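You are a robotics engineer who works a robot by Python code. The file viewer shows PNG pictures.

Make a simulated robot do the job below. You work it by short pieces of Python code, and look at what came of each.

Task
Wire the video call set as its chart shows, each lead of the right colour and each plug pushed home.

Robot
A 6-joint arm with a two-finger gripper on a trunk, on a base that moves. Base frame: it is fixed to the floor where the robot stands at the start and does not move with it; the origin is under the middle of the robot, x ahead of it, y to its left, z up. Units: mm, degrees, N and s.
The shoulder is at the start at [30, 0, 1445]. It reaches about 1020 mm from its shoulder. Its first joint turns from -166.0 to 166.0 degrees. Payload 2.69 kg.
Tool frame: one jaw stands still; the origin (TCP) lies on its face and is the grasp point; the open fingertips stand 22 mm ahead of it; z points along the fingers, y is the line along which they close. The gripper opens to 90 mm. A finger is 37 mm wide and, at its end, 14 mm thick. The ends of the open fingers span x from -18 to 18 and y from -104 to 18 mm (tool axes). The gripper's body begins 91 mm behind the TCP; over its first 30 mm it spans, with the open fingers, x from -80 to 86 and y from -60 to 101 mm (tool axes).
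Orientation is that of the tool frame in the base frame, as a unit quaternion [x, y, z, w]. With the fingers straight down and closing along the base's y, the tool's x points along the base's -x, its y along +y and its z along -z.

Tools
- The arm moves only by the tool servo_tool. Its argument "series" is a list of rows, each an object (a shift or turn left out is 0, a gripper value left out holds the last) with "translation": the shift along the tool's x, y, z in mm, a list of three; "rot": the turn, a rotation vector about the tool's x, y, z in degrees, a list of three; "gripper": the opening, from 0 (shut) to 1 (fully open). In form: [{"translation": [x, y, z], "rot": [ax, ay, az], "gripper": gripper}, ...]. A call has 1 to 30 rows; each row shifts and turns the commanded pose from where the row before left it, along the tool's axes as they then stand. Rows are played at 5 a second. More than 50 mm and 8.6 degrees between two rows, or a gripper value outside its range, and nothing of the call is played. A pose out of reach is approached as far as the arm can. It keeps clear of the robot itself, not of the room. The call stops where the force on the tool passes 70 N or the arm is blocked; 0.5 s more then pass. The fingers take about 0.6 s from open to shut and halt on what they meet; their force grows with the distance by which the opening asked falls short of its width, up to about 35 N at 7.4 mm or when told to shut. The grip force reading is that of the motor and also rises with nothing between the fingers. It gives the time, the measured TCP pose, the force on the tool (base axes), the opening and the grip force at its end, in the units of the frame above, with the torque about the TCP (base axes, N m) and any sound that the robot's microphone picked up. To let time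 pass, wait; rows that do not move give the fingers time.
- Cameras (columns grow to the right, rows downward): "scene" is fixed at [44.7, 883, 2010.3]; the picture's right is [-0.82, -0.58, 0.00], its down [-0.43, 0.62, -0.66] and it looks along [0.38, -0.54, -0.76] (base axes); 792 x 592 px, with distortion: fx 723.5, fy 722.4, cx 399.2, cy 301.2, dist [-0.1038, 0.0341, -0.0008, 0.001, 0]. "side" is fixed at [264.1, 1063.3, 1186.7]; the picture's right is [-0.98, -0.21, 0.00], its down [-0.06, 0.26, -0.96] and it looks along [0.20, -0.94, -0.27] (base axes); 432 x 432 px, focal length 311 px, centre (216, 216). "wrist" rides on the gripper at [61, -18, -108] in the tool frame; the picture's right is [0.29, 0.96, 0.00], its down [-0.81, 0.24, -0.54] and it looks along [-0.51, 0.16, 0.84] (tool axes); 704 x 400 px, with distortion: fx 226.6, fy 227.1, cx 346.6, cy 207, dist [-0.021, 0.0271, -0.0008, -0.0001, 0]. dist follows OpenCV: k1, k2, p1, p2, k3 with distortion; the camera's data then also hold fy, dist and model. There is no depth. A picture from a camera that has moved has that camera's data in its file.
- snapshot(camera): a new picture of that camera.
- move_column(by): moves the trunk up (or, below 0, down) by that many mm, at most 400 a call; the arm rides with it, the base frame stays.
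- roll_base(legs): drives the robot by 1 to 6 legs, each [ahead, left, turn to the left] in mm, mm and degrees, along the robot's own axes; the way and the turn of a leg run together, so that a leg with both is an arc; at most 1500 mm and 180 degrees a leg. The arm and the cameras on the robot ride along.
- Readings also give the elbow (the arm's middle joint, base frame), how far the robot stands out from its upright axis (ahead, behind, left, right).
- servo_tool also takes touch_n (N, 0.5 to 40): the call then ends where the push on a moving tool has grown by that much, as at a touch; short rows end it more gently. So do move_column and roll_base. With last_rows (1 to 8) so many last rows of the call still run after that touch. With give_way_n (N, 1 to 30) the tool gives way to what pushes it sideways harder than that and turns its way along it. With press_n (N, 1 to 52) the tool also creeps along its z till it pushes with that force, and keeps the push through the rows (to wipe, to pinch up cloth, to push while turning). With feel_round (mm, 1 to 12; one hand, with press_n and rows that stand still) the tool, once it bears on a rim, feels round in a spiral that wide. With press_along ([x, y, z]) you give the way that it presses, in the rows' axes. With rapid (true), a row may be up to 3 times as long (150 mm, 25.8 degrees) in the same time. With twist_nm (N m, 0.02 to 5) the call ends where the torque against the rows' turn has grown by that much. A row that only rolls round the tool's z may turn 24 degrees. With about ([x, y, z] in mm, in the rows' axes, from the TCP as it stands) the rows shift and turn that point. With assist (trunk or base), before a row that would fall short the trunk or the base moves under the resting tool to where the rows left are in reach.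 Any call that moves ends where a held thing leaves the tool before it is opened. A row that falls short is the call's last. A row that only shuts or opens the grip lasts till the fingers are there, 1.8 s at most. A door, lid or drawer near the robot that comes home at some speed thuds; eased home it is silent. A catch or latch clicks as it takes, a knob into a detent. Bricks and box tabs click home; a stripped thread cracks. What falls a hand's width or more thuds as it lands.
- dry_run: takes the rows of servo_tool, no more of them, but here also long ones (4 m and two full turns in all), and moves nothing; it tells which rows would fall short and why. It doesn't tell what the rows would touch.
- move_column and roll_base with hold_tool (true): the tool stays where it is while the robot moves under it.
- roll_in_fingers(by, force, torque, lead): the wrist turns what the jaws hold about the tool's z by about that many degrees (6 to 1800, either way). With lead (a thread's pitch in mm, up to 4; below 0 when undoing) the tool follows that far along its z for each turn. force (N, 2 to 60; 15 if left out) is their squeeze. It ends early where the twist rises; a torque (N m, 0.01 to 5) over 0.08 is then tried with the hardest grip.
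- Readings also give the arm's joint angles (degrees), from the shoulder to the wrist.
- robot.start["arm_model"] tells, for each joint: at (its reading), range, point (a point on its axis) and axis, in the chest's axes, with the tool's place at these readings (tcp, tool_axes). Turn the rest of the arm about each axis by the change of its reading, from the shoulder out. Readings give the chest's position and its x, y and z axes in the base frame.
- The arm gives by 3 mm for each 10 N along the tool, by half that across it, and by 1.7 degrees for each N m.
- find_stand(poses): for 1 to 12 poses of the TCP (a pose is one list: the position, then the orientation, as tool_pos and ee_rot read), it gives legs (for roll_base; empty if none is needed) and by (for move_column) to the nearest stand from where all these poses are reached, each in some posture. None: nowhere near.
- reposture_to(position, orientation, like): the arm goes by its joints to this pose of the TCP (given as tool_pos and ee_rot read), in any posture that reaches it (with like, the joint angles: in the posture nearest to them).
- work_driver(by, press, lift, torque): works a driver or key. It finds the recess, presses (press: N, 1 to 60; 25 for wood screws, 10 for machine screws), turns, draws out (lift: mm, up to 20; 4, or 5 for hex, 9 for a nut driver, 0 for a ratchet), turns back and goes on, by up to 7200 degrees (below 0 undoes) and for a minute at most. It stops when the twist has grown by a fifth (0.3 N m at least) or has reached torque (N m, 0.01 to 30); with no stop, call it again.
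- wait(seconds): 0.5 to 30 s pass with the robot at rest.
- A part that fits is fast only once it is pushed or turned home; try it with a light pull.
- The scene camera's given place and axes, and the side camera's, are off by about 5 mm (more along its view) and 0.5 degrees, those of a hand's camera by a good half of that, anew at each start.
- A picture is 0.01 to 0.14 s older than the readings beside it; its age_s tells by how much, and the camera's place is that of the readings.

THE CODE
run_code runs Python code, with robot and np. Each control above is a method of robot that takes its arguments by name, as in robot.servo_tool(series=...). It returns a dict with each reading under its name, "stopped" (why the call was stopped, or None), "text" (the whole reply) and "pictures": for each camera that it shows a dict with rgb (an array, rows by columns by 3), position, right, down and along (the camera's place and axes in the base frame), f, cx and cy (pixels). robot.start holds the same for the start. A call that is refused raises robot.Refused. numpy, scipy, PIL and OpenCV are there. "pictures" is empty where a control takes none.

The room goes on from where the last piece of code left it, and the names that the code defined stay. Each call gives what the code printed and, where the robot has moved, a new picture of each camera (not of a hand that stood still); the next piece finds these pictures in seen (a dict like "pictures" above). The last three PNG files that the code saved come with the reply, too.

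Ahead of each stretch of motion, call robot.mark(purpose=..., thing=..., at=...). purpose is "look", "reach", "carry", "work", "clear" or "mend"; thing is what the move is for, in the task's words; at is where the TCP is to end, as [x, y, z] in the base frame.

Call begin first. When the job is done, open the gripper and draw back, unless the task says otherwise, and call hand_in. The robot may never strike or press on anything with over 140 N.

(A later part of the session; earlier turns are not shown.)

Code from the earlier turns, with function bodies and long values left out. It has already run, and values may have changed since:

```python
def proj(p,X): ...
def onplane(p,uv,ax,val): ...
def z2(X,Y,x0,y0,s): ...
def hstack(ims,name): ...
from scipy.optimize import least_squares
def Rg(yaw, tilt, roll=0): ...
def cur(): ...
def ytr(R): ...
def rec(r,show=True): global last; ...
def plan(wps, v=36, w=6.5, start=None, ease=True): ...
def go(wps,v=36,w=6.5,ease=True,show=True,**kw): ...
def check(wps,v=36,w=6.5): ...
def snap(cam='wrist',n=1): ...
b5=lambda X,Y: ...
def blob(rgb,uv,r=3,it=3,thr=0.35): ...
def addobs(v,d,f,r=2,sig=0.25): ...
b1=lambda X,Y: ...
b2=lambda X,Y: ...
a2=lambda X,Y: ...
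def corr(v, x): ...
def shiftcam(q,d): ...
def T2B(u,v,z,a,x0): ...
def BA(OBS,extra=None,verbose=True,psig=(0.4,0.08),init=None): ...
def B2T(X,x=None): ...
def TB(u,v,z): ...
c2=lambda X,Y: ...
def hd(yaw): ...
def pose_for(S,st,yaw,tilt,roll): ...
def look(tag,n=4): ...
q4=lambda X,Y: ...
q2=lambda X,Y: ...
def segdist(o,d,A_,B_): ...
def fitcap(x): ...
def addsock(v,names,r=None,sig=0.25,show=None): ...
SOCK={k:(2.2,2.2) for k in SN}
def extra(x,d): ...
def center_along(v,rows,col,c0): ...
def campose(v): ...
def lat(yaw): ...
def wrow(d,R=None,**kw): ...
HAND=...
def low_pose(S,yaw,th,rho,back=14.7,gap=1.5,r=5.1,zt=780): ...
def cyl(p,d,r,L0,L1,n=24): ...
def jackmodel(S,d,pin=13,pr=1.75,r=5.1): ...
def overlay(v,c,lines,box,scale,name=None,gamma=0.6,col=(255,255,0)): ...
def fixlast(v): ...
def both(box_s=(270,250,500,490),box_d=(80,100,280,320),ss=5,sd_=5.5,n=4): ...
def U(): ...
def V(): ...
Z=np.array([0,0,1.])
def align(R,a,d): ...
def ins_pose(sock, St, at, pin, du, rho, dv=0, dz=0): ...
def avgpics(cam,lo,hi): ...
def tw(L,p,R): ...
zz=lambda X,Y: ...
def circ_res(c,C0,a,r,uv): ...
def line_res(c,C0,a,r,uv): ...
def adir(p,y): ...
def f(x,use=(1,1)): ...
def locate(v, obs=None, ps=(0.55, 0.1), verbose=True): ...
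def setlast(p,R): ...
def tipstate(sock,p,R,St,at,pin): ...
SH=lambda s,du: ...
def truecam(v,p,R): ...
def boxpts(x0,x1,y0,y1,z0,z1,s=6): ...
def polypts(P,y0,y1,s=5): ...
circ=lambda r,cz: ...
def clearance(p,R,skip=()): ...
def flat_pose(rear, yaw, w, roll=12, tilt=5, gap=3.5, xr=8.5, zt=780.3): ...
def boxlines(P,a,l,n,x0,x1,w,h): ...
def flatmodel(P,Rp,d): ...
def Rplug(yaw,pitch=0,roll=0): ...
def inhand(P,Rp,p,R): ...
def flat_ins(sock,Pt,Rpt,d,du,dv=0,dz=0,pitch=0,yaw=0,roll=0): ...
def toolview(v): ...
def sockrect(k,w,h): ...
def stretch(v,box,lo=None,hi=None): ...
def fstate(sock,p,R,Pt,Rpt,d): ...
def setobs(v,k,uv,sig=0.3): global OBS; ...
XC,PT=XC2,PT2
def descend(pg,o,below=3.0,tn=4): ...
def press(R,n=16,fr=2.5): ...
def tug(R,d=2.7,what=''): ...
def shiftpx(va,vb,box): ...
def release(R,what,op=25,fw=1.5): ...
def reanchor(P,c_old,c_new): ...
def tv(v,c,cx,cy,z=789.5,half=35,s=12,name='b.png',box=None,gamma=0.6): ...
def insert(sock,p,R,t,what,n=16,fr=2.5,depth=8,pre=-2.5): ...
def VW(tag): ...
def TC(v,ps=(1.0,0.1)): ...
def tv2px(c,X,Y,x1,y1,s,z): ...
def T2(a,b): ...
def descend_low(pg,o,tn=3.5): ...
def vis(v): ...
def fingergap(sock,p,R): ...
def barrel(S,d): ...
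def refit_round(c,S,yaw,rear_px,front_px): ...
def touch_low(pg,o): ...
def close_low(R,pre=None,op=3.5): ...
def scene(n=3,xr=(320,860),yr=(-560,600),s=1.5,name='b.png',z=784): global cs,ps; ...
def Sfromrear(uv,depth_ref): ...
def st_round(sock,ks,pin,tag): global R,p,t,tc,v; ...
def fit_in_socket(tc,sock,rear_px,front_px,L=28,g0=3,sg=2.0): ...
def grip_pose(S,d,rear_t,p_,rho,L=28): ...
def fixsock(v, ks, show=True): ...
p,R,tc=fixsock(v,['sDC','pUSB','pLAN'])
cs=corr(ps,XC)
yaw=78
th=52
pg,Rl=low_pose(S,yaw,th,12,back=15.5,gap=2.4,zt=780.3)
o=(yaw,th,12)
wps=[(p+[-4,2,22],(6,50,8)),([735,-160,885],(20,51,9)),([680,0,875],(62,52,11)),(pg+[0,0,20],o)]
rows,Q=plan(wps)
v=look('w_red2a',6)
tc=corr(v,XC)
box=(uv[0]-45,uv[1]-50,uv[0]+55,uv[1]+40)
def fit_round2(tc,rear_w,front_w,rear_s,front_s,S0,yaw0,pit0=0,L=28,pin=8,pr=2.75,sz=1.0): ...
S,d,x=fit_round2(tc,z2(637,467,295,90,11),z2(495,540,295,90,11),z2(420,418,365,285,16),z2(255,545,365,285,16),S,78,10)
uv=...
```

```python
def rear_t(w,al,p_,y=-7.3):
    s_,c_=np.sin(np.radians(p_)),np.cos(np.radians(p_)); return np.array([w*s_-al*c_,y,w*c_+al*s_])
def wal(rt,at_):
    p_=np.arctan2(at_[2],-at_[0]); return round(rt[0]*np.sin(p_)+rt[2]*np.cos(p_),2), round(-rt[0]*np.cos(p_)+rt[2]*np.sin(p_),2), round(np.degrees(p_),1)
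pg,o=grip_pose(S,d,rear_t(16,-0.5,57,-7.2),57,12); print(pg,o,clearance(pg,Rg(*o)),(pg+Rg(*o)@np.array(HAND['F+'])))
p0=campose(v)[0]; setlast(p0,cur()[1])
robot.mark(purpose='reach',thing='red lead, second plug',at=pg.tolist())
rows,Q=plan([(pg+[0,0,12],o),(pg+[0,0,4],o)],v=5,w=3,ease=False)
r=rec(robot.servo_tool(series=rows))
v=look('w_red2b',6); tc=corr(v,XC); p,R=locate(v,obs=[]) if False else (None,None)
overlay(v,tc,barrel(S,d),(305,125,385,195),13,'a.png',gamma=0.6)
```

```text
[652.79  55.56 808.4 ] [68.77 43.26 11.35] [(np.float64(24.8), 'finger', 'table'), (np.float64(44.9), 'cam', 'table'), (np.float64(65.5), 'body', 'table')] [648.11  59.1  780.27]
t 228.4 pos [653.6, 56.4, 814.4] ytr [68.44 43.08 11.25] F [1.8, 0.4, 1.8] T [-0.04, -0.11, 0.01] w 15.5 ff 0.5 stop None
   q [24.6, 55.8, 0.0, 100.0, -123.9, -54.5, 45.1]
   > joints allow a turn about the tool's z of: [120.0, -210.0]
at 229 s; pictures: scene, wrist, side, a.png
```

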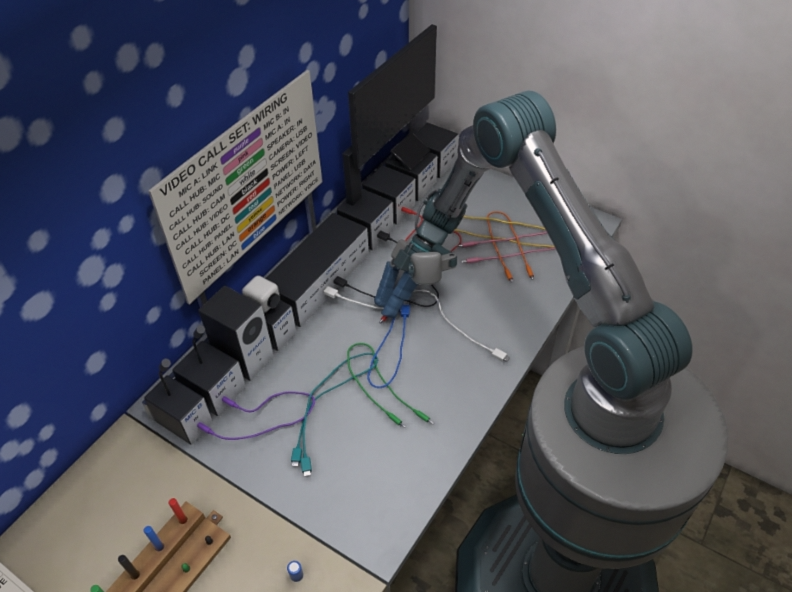

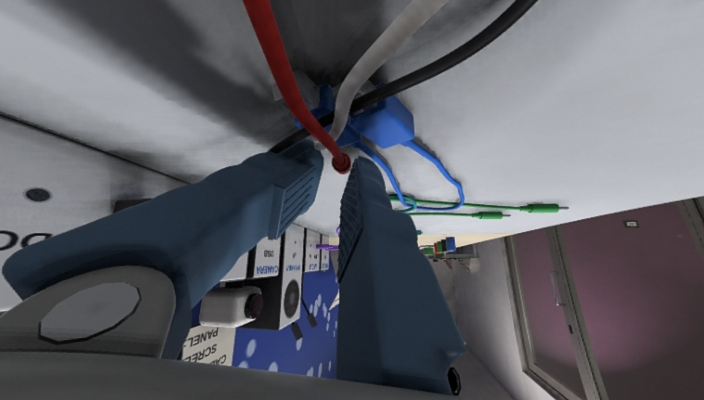

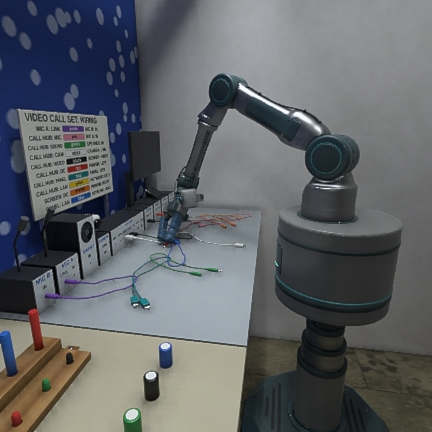

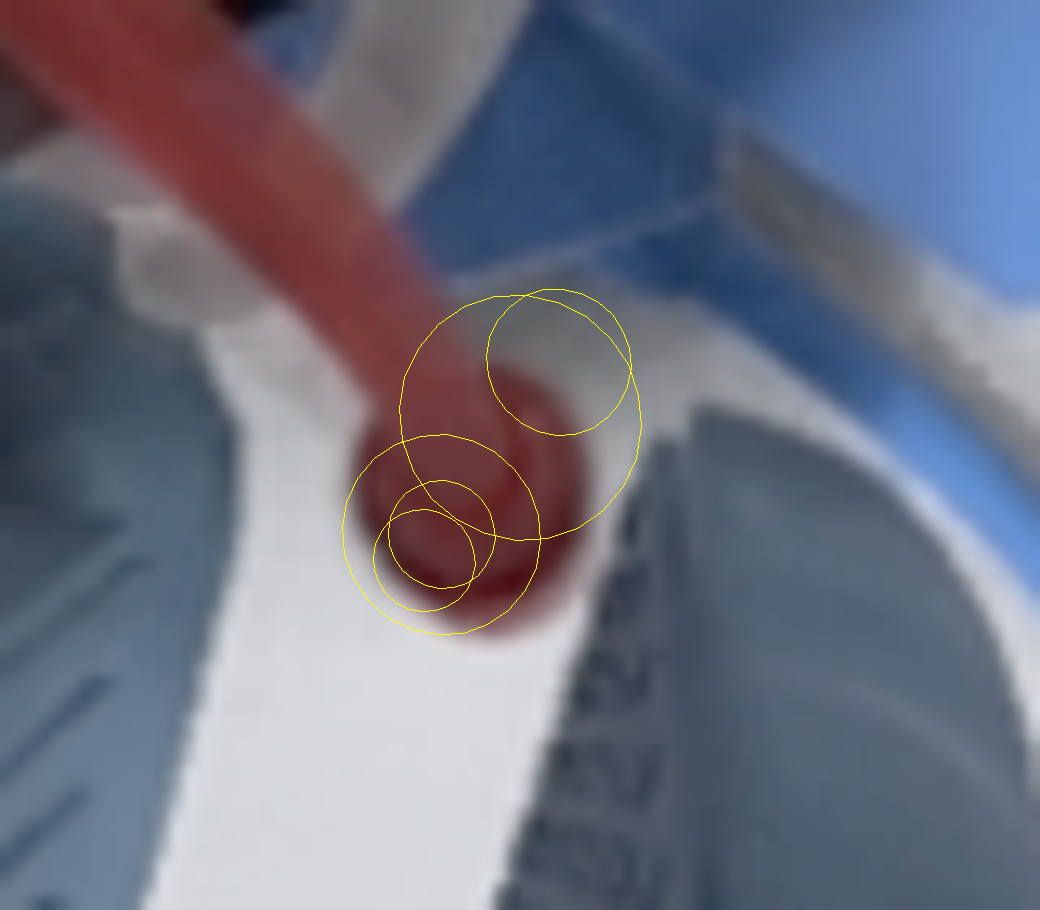

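```python
rr,ps=snap('scene',12); ps['tag']='scene'; cs=corr(ps,XC)
S,d,x=fit_round2(tc,z2(470,485,305,125,13),z2(490,538,305,125,13),None,z2(255,545,365,285,16),S,78,10)
p,R=campose(v); rt=R.T@(S-28*d-p); a_=R.T@d; print(rt,a_,wal(rt,a_))
overlay(ps,cs,barrel(S,d),(365,285,420,335),16,'a.png',gamma=0.8)
overlay(v,tc,barrel(S,d),(250,60,430,200),7,'b.png',gamma=0.6)
```

```text
S [661.89  76.83 785.66] yaw,pitch [81.1 19.1] cam shift [0.57 0.04 0.33] res [ 0.  -0.  -0.1  0.1 -0.   0.6  0.   0.3  0.8  0.6]
[14.95 -8.72  9.78] [-0.43  0.14  0.89] (np.float64(17.7), np.float64(2.4), np.float64(64.5))
at 229 s; pictures: a.png, b.png
```

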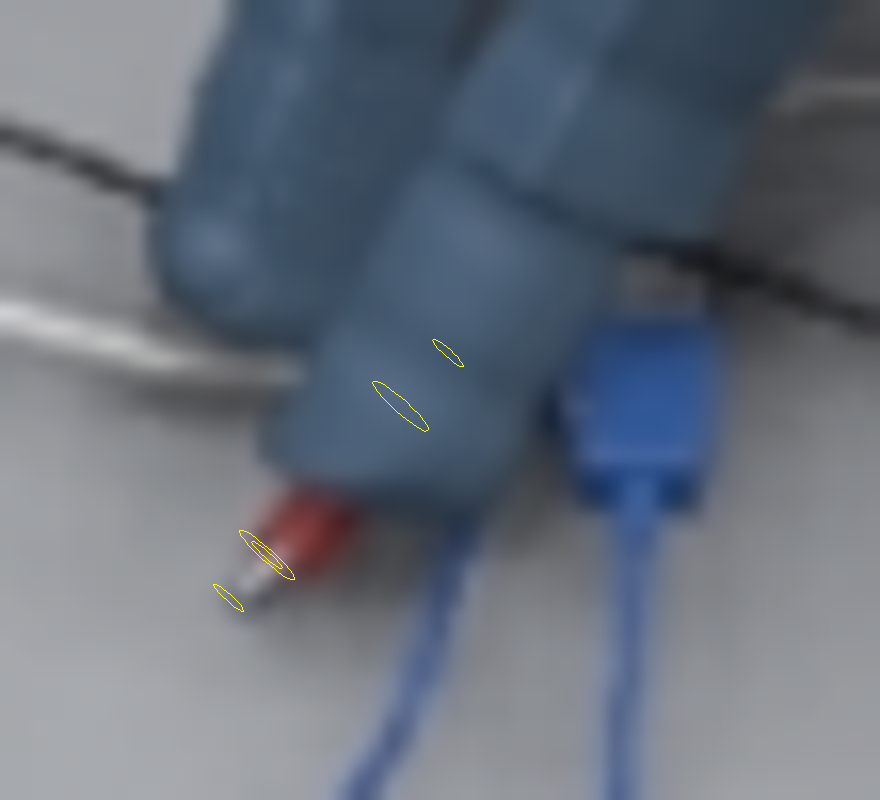

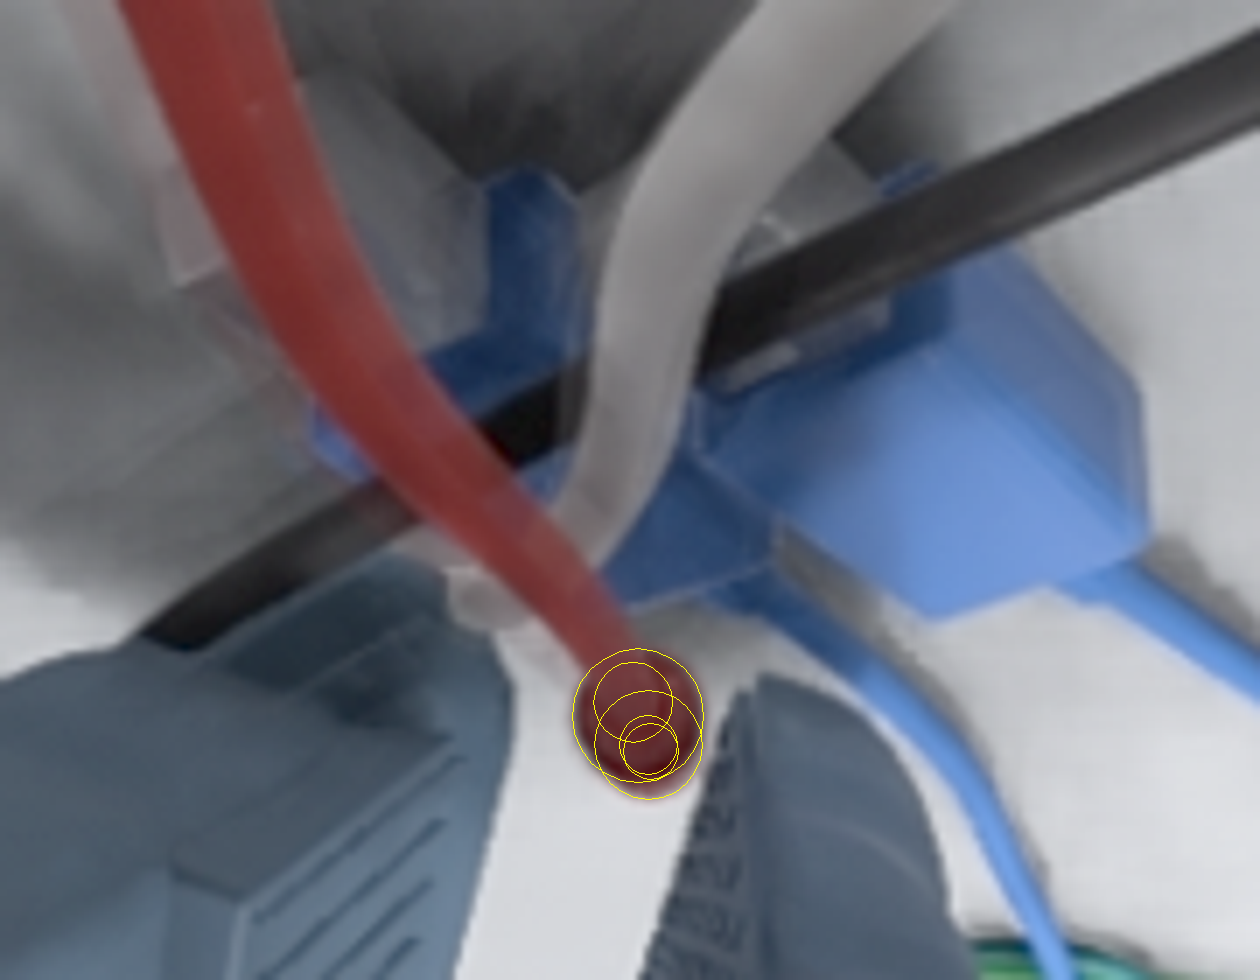

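```python
p,R=cur(); p=0.5*(p+campose(v)[0]); setlast(p,R); o=ytr(R)
piv=np.array([14,-4,18.]); Pw=p+R@piv
o2=(o[0]+2,o[1]-4.5,8); R2=Rg(*o2); p2=Pw-R2@piv+[0,0,-1.0]
rows,Q=plan([(p2,o2)],v=3,w=3,ease=False); rows+=[wrow([0,0,-1.2],R2)]*3
r=rec(robot.servo_tool(series=rows,touch_n=5))
v=look('w_red2c',4); tc=corr(v,XC)
overlay(v,tc,[],(305,125,385,195),13,'a.png',gamma=0.6)
rr,ps=snap('scene',12); ps['tag']='scene'; cs=corr(ps,XC); overlay(ps,cs,barrel(S,d),(365,285,420,335),16,'b.png',gamma=0.8)
```

```text
t 230.1 pos [653.0, 56.9, 809.7] ytr [70.59 38.64  8.08] F [0.1, 0.4, 0.8] T [0.0, -0.04, -0.01] w 15.8 ff 0.3 stop None
   q [22.8, 54.3, 0.0, 101.4, -126.0, -49.7, 44.2]
   > joints allow a turn about the tool's z of: [120.0, -210.0]
at 230 s; pictures: scene, wrist, side, a.png, b.png
```

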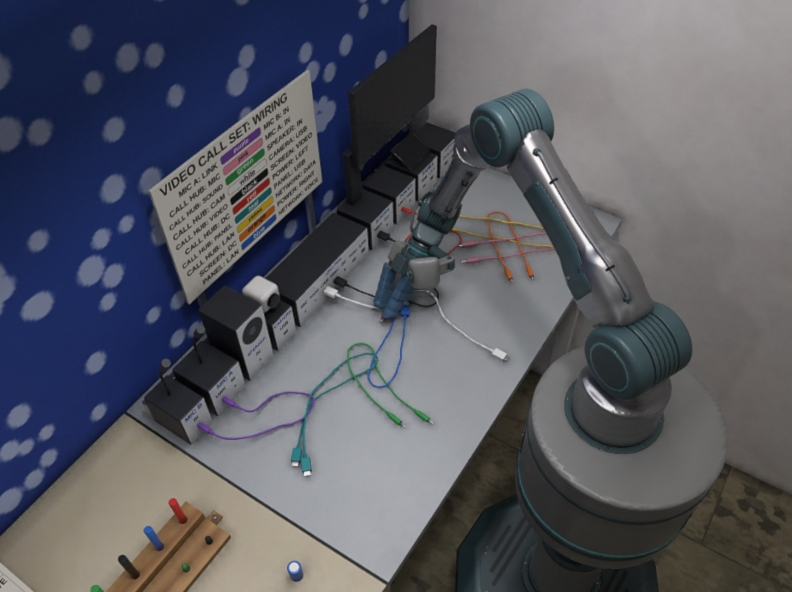

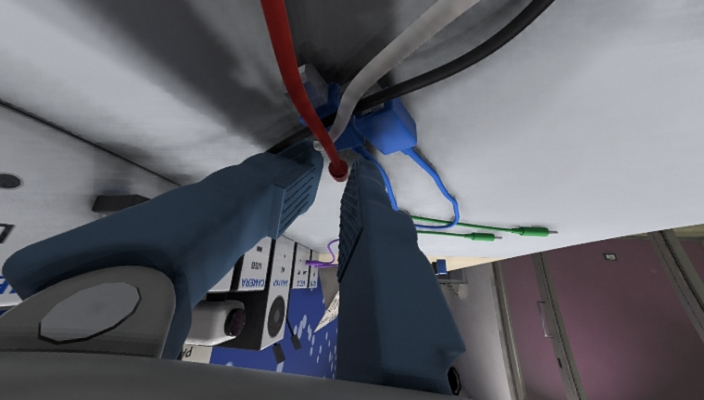

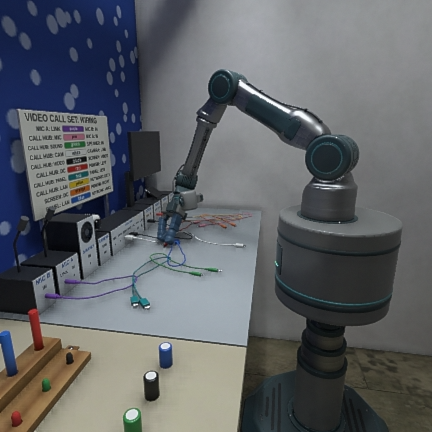

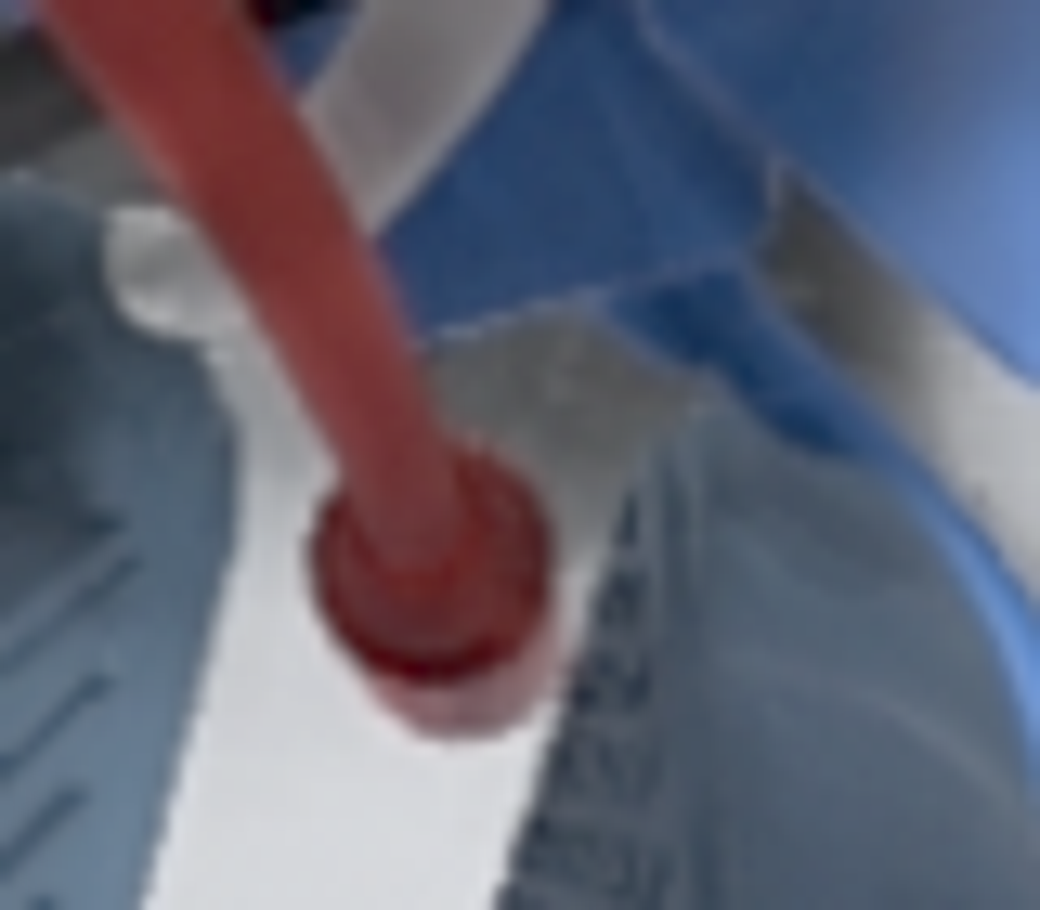

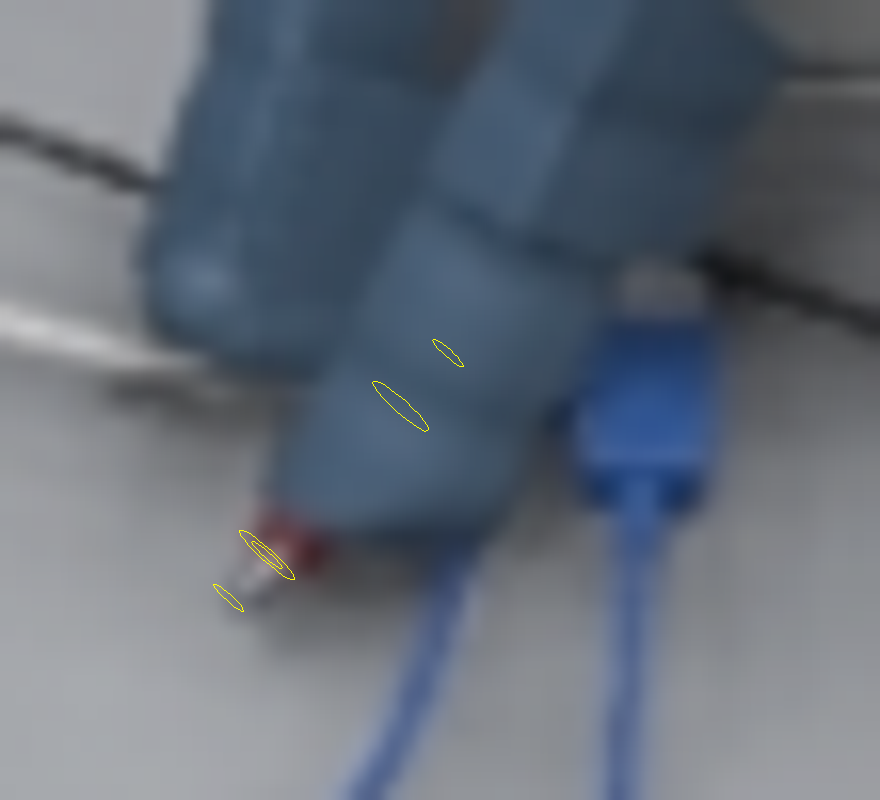

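```python
S,d,x=fit_round2(tc,z2(432,562,305,125,13),z2(460,640,305,125,13),None,z2(282,553,365,285,16),S,78,10)
p,R=campose(v); rt=R.T@(S-28*d-p); a_=R.T@d; print(rt,a_,wal(rt,a_), p, cur()[0])
```

```text
S [661.12  75.37 785.82] yaw,pitch [83.3 20.3] cam shift [-0.53 -0.04 -0.25] res [-0.   0.   0.1 -0.1  0.  -0.5 -0.  -0.3 -0.7 -0.6]
[12.37 -9.55  6.9 ] [-0.48  0.16  0.86] (np.float64(14.17), np.float64(-0.02), np.float64(60.8)) [653.21  56.93 810.1 ] [653.   56.9 809.7]
at 230 s; pictures: none, as the robot has not moved
```

```python
p,R=cur()
rows=[wrow(-2.0*hd(72)+[0,0,-1.5],R),wrow([0,0,-0.6],R,gripper=12/90),{},{'gripper':2.5/90},{},{}]
r=rec(robot.servo_tool(series=rows))
v=look('w_red2d',4); tc=corr(v,XC)
overlay(v,tc,[],(305,125,385,195),13,'a.png',gamma=0.6)
rr,ps=snap('scene',12); ps['tag']='scene'; cs=corr(ps,XC); overlay(ps,cs,barrel(S,d),(365,285,420,335),16,'b.png',gamma=0.8)
```

```text
t 231.8 pos [652.5, 57.0, 807.3] ytr [70.59 38.78  7.85] F [2.8, 1.6, 1.3] T [-0.02, -0.07, 0.04] w 9.3 ff 21.8 stop None
   q [23.0, 54.6, 0.0, 101.2, -125.8, -49.8, 43.7]
   > mean force: [2.74, 1.37, 1.58]
   > joints allow a turn about the tool's z of: [120.0, -210.0]
at 232 s; pictures: scene, wrist, side, a.png, b.png
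```

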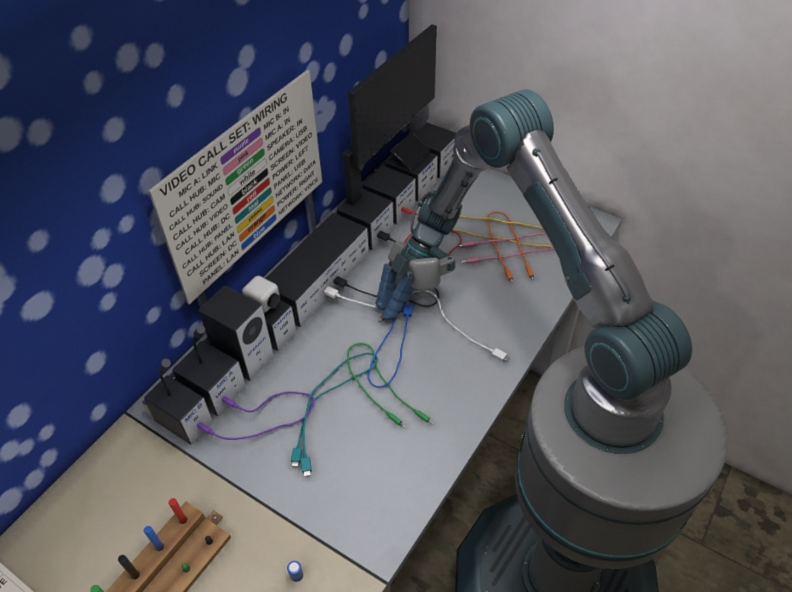

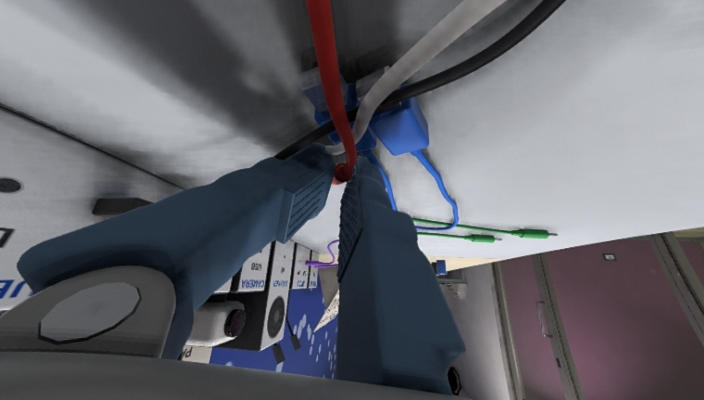

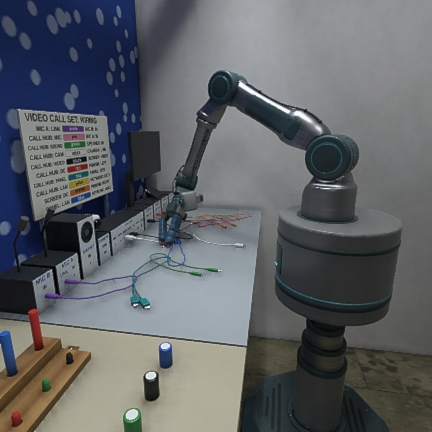

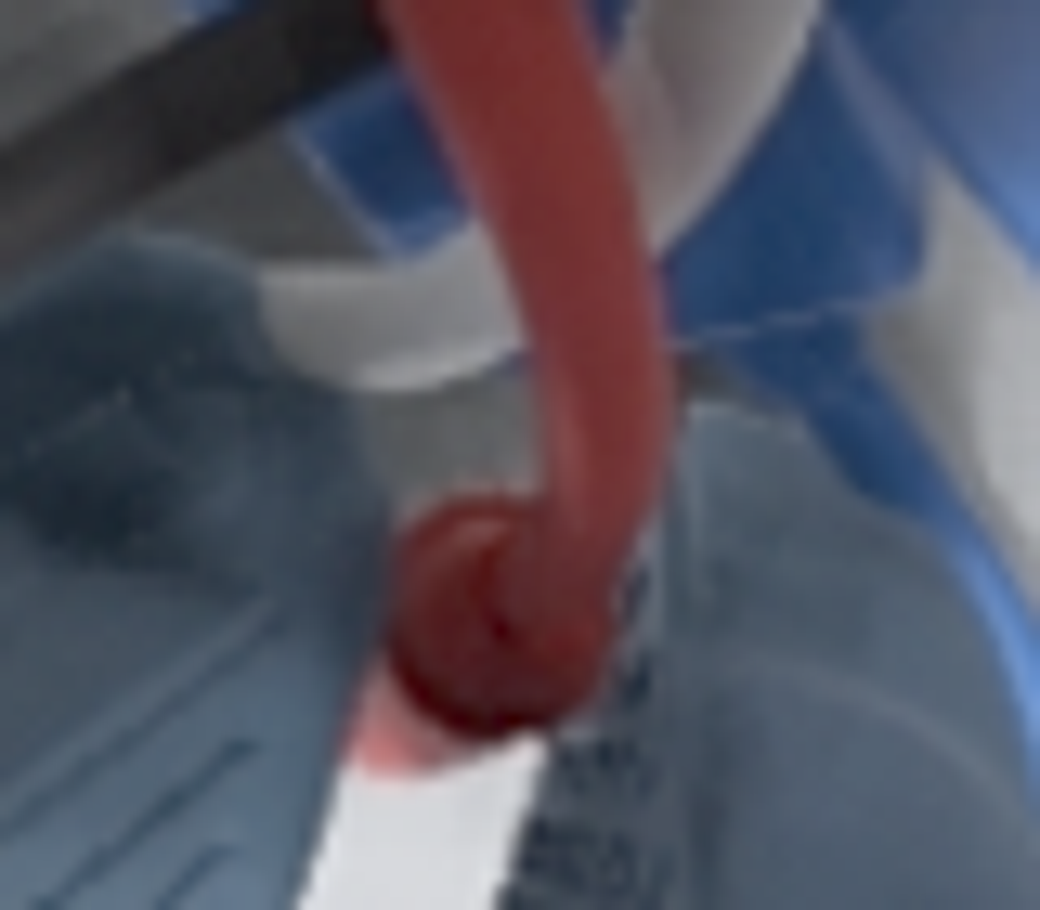

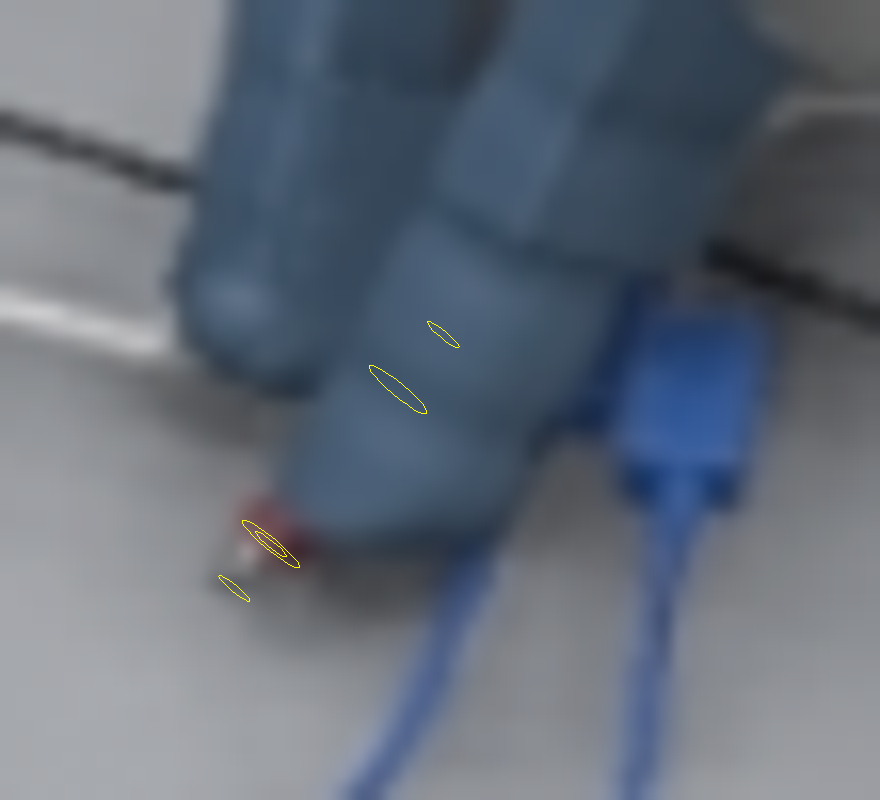

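```python
c=toolview(v)
def inhand_round(rear_px,front_px,al,L=28):
    # in-hand pose from the two end circles; al = how far along its axis the rear face lies
    def mod(x):
        a=adir(x[3],x[4]); return x[:3],a
    def f(x):
        r_,a=mod(x); p_=np.radians(x[3]); return np.r_[(proj(c,r_)-rear_px),(proj(c,r_+L*a)-front_px),(-r_[0]*np.cos(p_)+r_[2]*np.sin(p_)-al)]
    s=least_squares(f,[12,-6,7,58,-4]); r_,a=mod(s.x); print('rear',r_.round(2),'p,y',s.x[3:].round(1),'w,al',wal(r_,a)); return r_+L*a,a
S,d,x=fit_round2(tc,z2(505,617,305,125,13),z2(400,680,305,125,13),None,z2(266,540,365,285,16),S,78,10)
p,R=campose(v); rt=R.T@(S-28*d-p); a_=R.T@d; print(rt,a_,wal(rt,a_))
St,at=inhand_round(z2(505,617,305,125,13),z2(400,680,305,125,13),wal(rt,a_)[1])
pi_,oi=ins_pose('hDC',St,at,8,-9,8); print(pi_,oi,clearance(pi_,Rg(*oi)))
p,R=cur(); o=ytr(R)
wps=[(p+[0,2,22],(o[0],o[1]+1,8),0),([672,62,858],(58,46,8)),([725,35,852],(20,57,8)),(pi_+[-12,0,3],oi),(pi_,oi)]
rows,Q=plan(wps,v=30); print([clearance(x[:3],Rg(*x[3:]))[0] for x in Q[::2]]); check(wps)
```

```text
S [662.87  74.42 785.65] yaw,pitch [70.2 19.2] cam shift [0.03 0.15 0.33] res [ 0.  -0.  -0.   0.1 -0.1  0.   0.2  0.3  0.2 -0.2]
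[11.43 -6.11  5.66] [-0.53 -0.05  0.85] (np.float64(12.69), np.float64(-1.29), np.float64(57.9))
rear [11.43 -6.11  5.64] p,y [57.9 -3.1] w,al (np.float64(12.68), np.float64(-1.29), np.float64(57.9))
[758.8   26.03 827.98] [ 5.54 58.38  7.99] [(np.float64(32.7), 'cam', 'table'), (np.float64(39.1), 'finger', 'table'), (np.float64(56.2), 'finger', 'boxes')]
[(np.float64(43.9), 'finger', 'table'), (np.float64(74.9), 'finger', 'table'), (np.float64(74.6), 'finger', 'table'), (np.float64(71.0), 'finger', 'table'), (np.float64(65.1), 'cam', 'table'), (np.float64(54.6), 'cam', 'table'), (np.float64(34.5), 'cam', 'table')]
0 [652.5   58.49 823.88  70.59  39.42   7.98] [  22.54   52.97    0.    102.17 -125.62  -50.61   44.49] 0.0
1 [658.49  60.87 847.5   66.78  42.41   8.  ] [  23.26   50.62    0.    104.07 -121.05  -51.91   44.24] 0.0
2 [667.09  61.81 856.22  61.24  44.74   8.  ] [  23.73   49.67    0.    106.06 -114.44  -51.24   43.05] 0.0
3 [675.47  61.78 857.98  55.63  46.9    8.  ] [  24.03   49.48    0.    108.02 -106.96  -50.25   40.7 ] 0.0
4 [683.5   59.68 857.73  50.    49.     8.  ] [ 24.29  49.57   0.   109.95 -98.95 -49.5   37.59] 0.0
5 [691.34  55.92 857.23  44.32  50.98   8.  ] [ 24.43  49.73   0.   111.85 -90.56 -49.1   34.08] 0.0
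6 [699.13  51.06 856.44  38.6   52.81   8.  ] [ 24.35  49.96   0.   113.68 -81.85 -49.06  30.37] 0.0
7 [707.01  45.69 855.38  32.81  54.44   8.  ] [ 23.96  50.25   0.   115.38 -72.89 -49.32  26.67] 0.0
8 [715.09  40.38 854.01  26.96  55.81   8.  ] [ 23.17  50.58   0.   116.89 -63.72 -49.81  23.19] 0.0
9 [723.49  35.7  852.33  21.04  56.85   8.  ] [ 21.88  50.92   0.   118.14 -54.38 -50.35  20.1 ] 0.0
10 [730.03  31.87 848.35  15.07  57.55   8.  ] [ 20.2   51.48   0.   119.28 -44.8  -51.08  17.13] 0.0
11 [735.65  28.18 840.54   9.08  58.09   7.99] [ 18.24  52.6    0.   119.95 -35.13 -52.23  14.41] 0.0
12 [749.05  26.03 830.18   5.54  58.38   7.99] [ 16.57  54.46   0.   118.13 -29.42 -52.17  13.61] 0.0
13 [758.8   26.03 827.98   5.54  58.38   7.99] [ 16.21  55.1    0.   116.37 -29.47 -51.18  14.25] 0.0
at 232 s; pictures: none, as the robot has not moved
```

```python
robot.mark(purpose='carry',thing='red lead, second plug, to CALL HUB: DC',at=pi_.tolist())
r=go(wps,v=30,w=6.5)
v=look('w_hDC1',6); print(vis(v))
overlay(v,corr(v,XC),sum([sockrect(k,2*SOCK[k][0],2*SOCK[k][1]) for k in ('hDC','hPAN','hLAN','sDC','hMIC','hSND','cam')],[]),(60,100,640,260),3,'b.png')
overlay(v,c,barrel(St,at),(305,140,375,200),14,'a.png',gamma=0.5)
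```

```text
t 235.1 pos [758.4, 25.8, 826.2] ytr [ 5.53 57.84  8.1 ] F [0.6, -0.2, -1.2] T [0.0, 0.0, -0.02] w 9.0 ff 35.0 stop None
   q [16.8, 55.0, 0.0, 116.1, -30.2, -50.6, 14.6]
   > joints allow a turn about the tool's z of: [150.0, -180.0]
   rows 14 err [-0.4  -0.23 -1.78] [-0.01 -0.53  0.11]
{'spk': [637, 221], 'cam': [563, 213], 'hMIC': [500, 205], 'hSND': [464, 201], 'hCAM': [424, 196], 'hVID': [380, 190], 'hDC': [333, 184], 'hPAN': [281, 178], 'hLAN': [225, 171], 'sVID': [105, 155], 'sDC': [10, 142]}
at 235 s; pictures: scene, wrist, side, b.png, a.png
```

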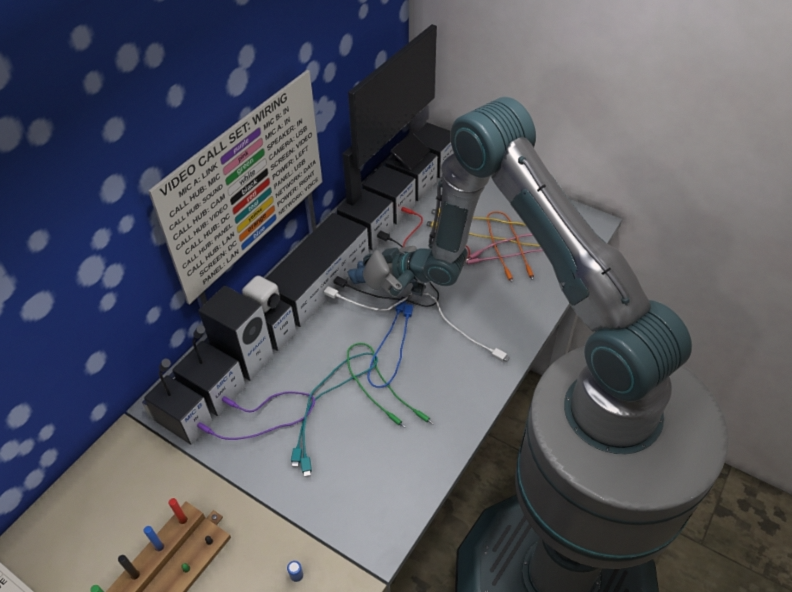

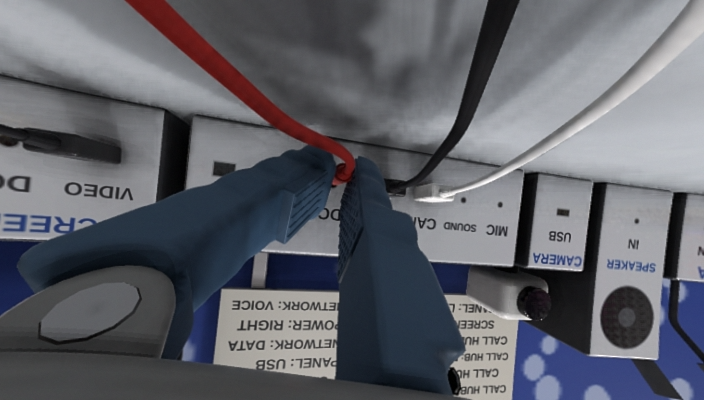

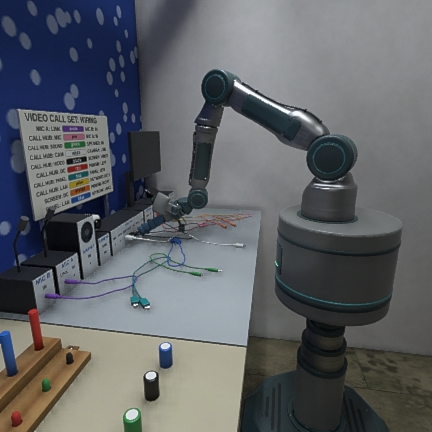

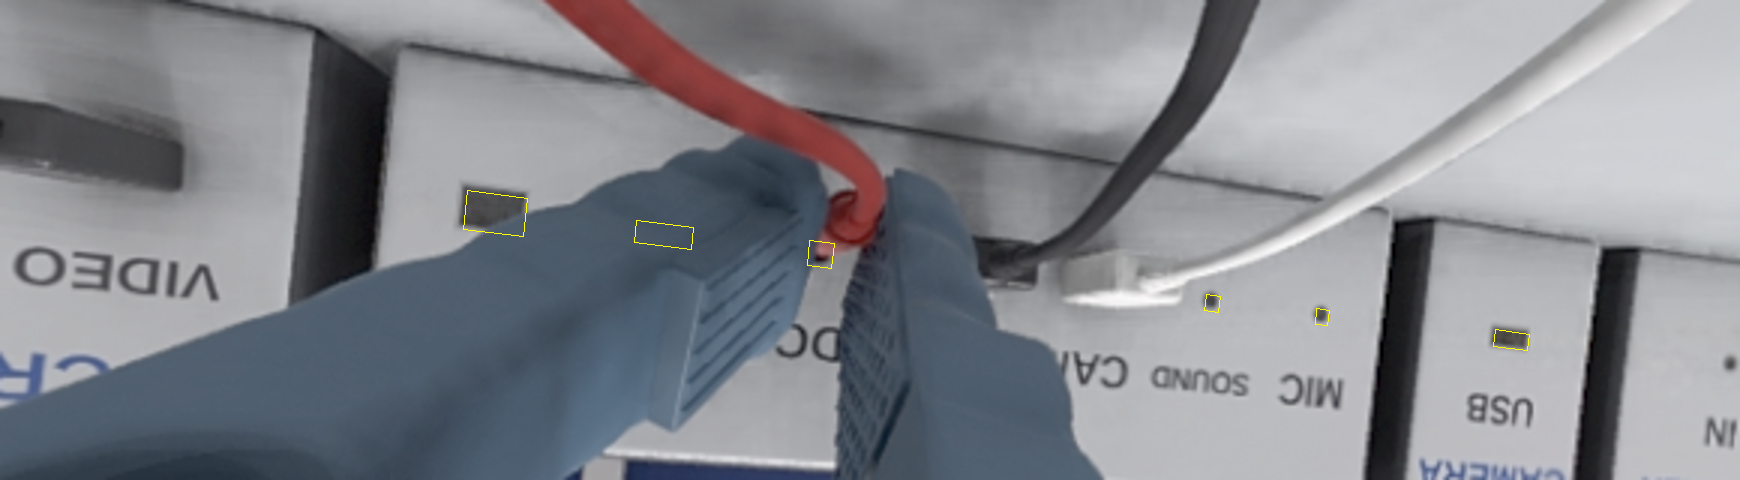

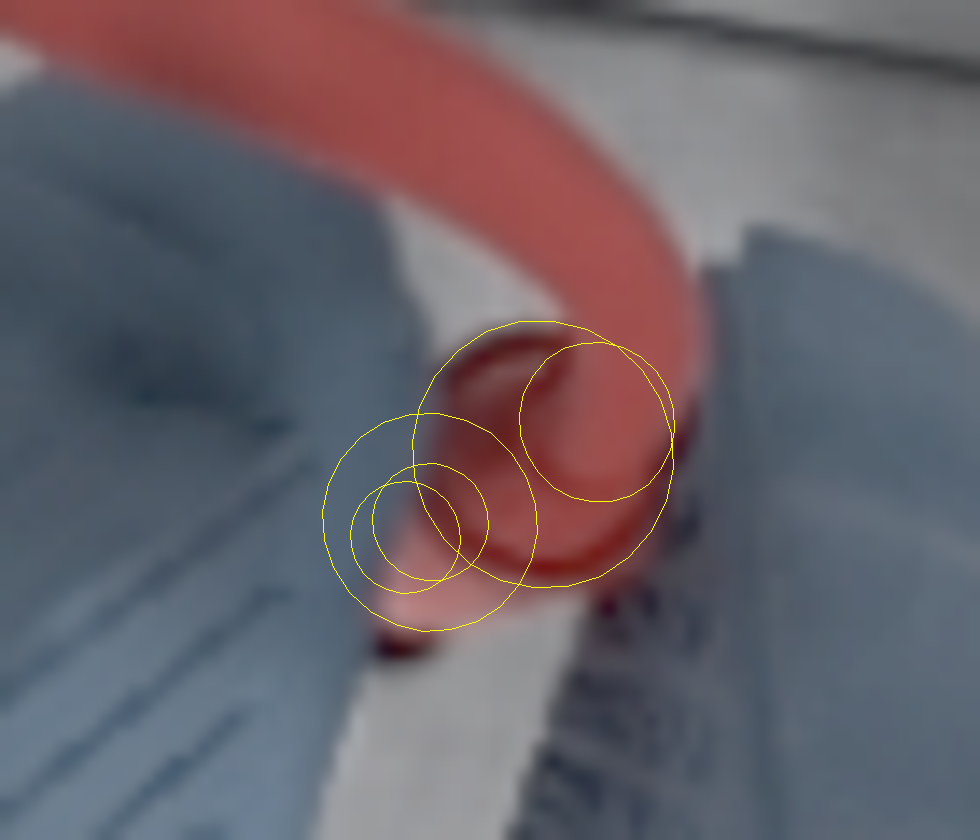

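```python
St,at=inhand_round(z2(552,453,305,140,14),z2(436,528,305,140,14),-1.3)
p,R,tc=fixsock(v,['hSND','hMIC','cam'])
setobs(v,'hLAN',proj(corr(v,XC),PT['hLAN'])+[-1.0,-1.6]); p,R=locate(v,ps=(1.0,0.1)); tc=truecam(v,p,R); setlast(p,R)
t,a=tipstate('hDC',p,R,St,at,8); print(t,a,fingergap('hDC',p,R))
im1=overlay(v,tc,barrel(p+R@St,R@at)+sockrect('hDC',5.7,5.7),(315,155,365,200),14,gamma=0.5)
im2=overlay(v,tc,sockrect('hLAN',2*SOCK['hLAN'][0],2*SOCK['hLAN'][1]),(200,150,250,195),14,gamma=0.7); hstack([im1,im2],'a.png')
```

```text
rear [11.49 -5.81  5.84] p,y [57.3 -3. ] w,al (np.float64(12.83), np.float64(-1.3), np.float64(57.3))
locate d [-0.35  0.22  0.73  0.   -0.02  0.03] res [ 0.2  0.3 -0.5 -0.   0.4 -0.2] p [757.77  24.78 825.49] [ 5.35 57.9   8.16]
[('hSND', [-0.0, -0.1]), ('hMIC', [0.1, 0.0]), ('cam', [-0.1, 0.1])]
locate d [ 0.04  0.51  0.83 -0.03 -0.03  0.05] res [-0.   0.1 -0.5 -0.1  0.6 -0.1  0.1  0.2] p [758.14  25.12 825.57] [ 5.38 57.9   8.12]
[-9.69 -0.63 -2.39] [-0.17  0.21] 17.618099485698064
at 235 s; pictures: a.png
```

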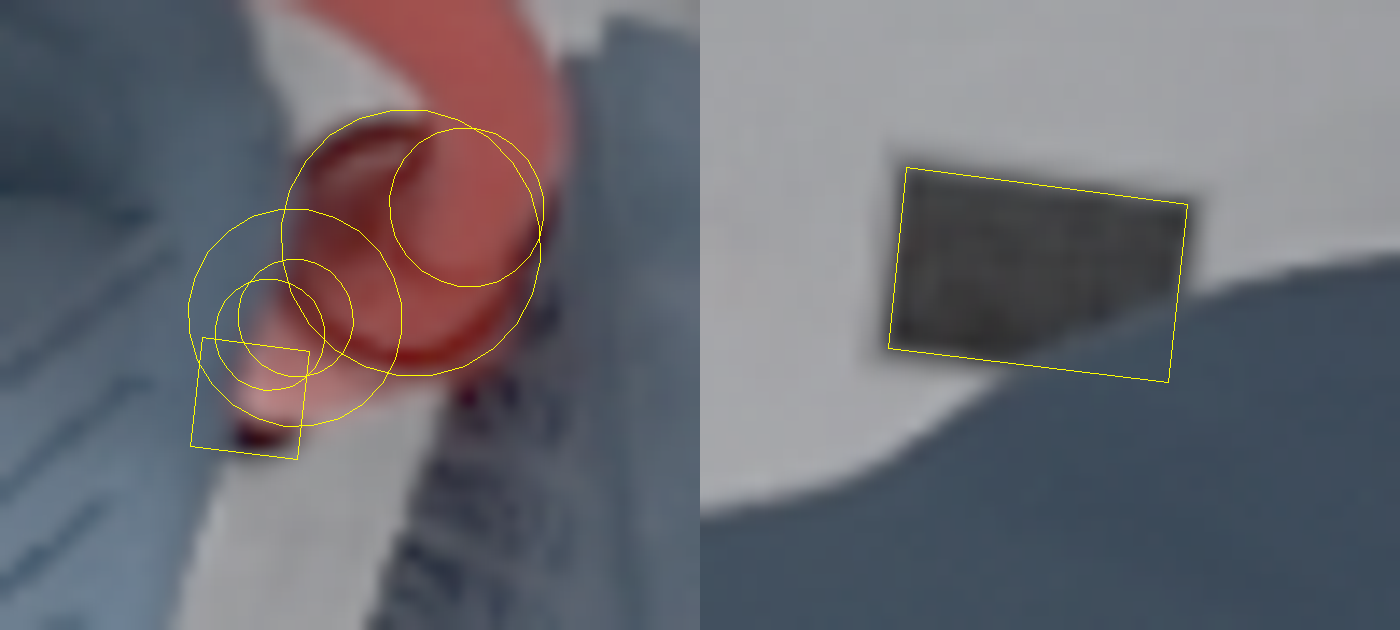

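```python
robot.mark(purpose='work',thing='push red plug into CALL HUB: DC',at=(p+(8-t[0])*U()-t[1]*V()-t[2]*Z).tolist())
dd=(-3-t[0])*U()-t[1]*V()-t[2]*Z
r=rec(robot.servo_tool(series=[wrow(dd*0.6,R),wrow(dd*0.4,R)]))
def st_round(sock,ks,pin,tag,extra=None):
    global v,p,R,tc,t
    v=look(tag); p,R,tc=fixsock(v,ks); t,a=tipstate(sock,p,R,St,at,pin)
    print('tip',t,a,'fingergap',fingergap(sock,p,R)); setlast(p,R)
    uv=proj(tc,p+R@St).astype(int)
    overlay(v,tc,jackmodel(p+R@St,R@at,pin,2.75 if pin<10 else 1.75,5.1)+sockrect(sock,5.7 if pin<10 else 3.8,5.7 if pin<10 else 3.8),(uv[0]-22,uv[1]-28,uv[0]+28,uv[1]+18),14,'a.png',gamma=0.5)
st_round('hDC',['hSND','hMIC','cam'],8,'w_hDC2')
```

```text
t 235.8 pos [765.0, 24.6, 829.1] ytr [ 5.47 57.83  8.  ] F [0.2, 1.3, -0.3] T [-0.04, -0.01, 0.0] w 9.0 ff 35.1 stop None
   q [16.6, 54.7, 0.0, 115.3, -30.4, -49.7, 15.3]
   > joints allow a turn about the tool's z of: [150.0, -180.0]
locate d [ 0.1  -0.61 -0.54 -0.03  0.01  0.  ] res [-0.  -0.1 -0.5  0.   0.5 -0.2] p [763.32  25.24 828.78] [ 5.35 57.95  8.08]
[('hSND', [0.0, 0.0]), ('hMIC', [0.1, -0.0]), ('cam', [-0.2, 0.1])]
tip [-4.5  -0.76  0.85] [-0.2   0.25] fingergap 12.43821165485421
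at 236 s; pictures: scene, wrist, side, a.png
```

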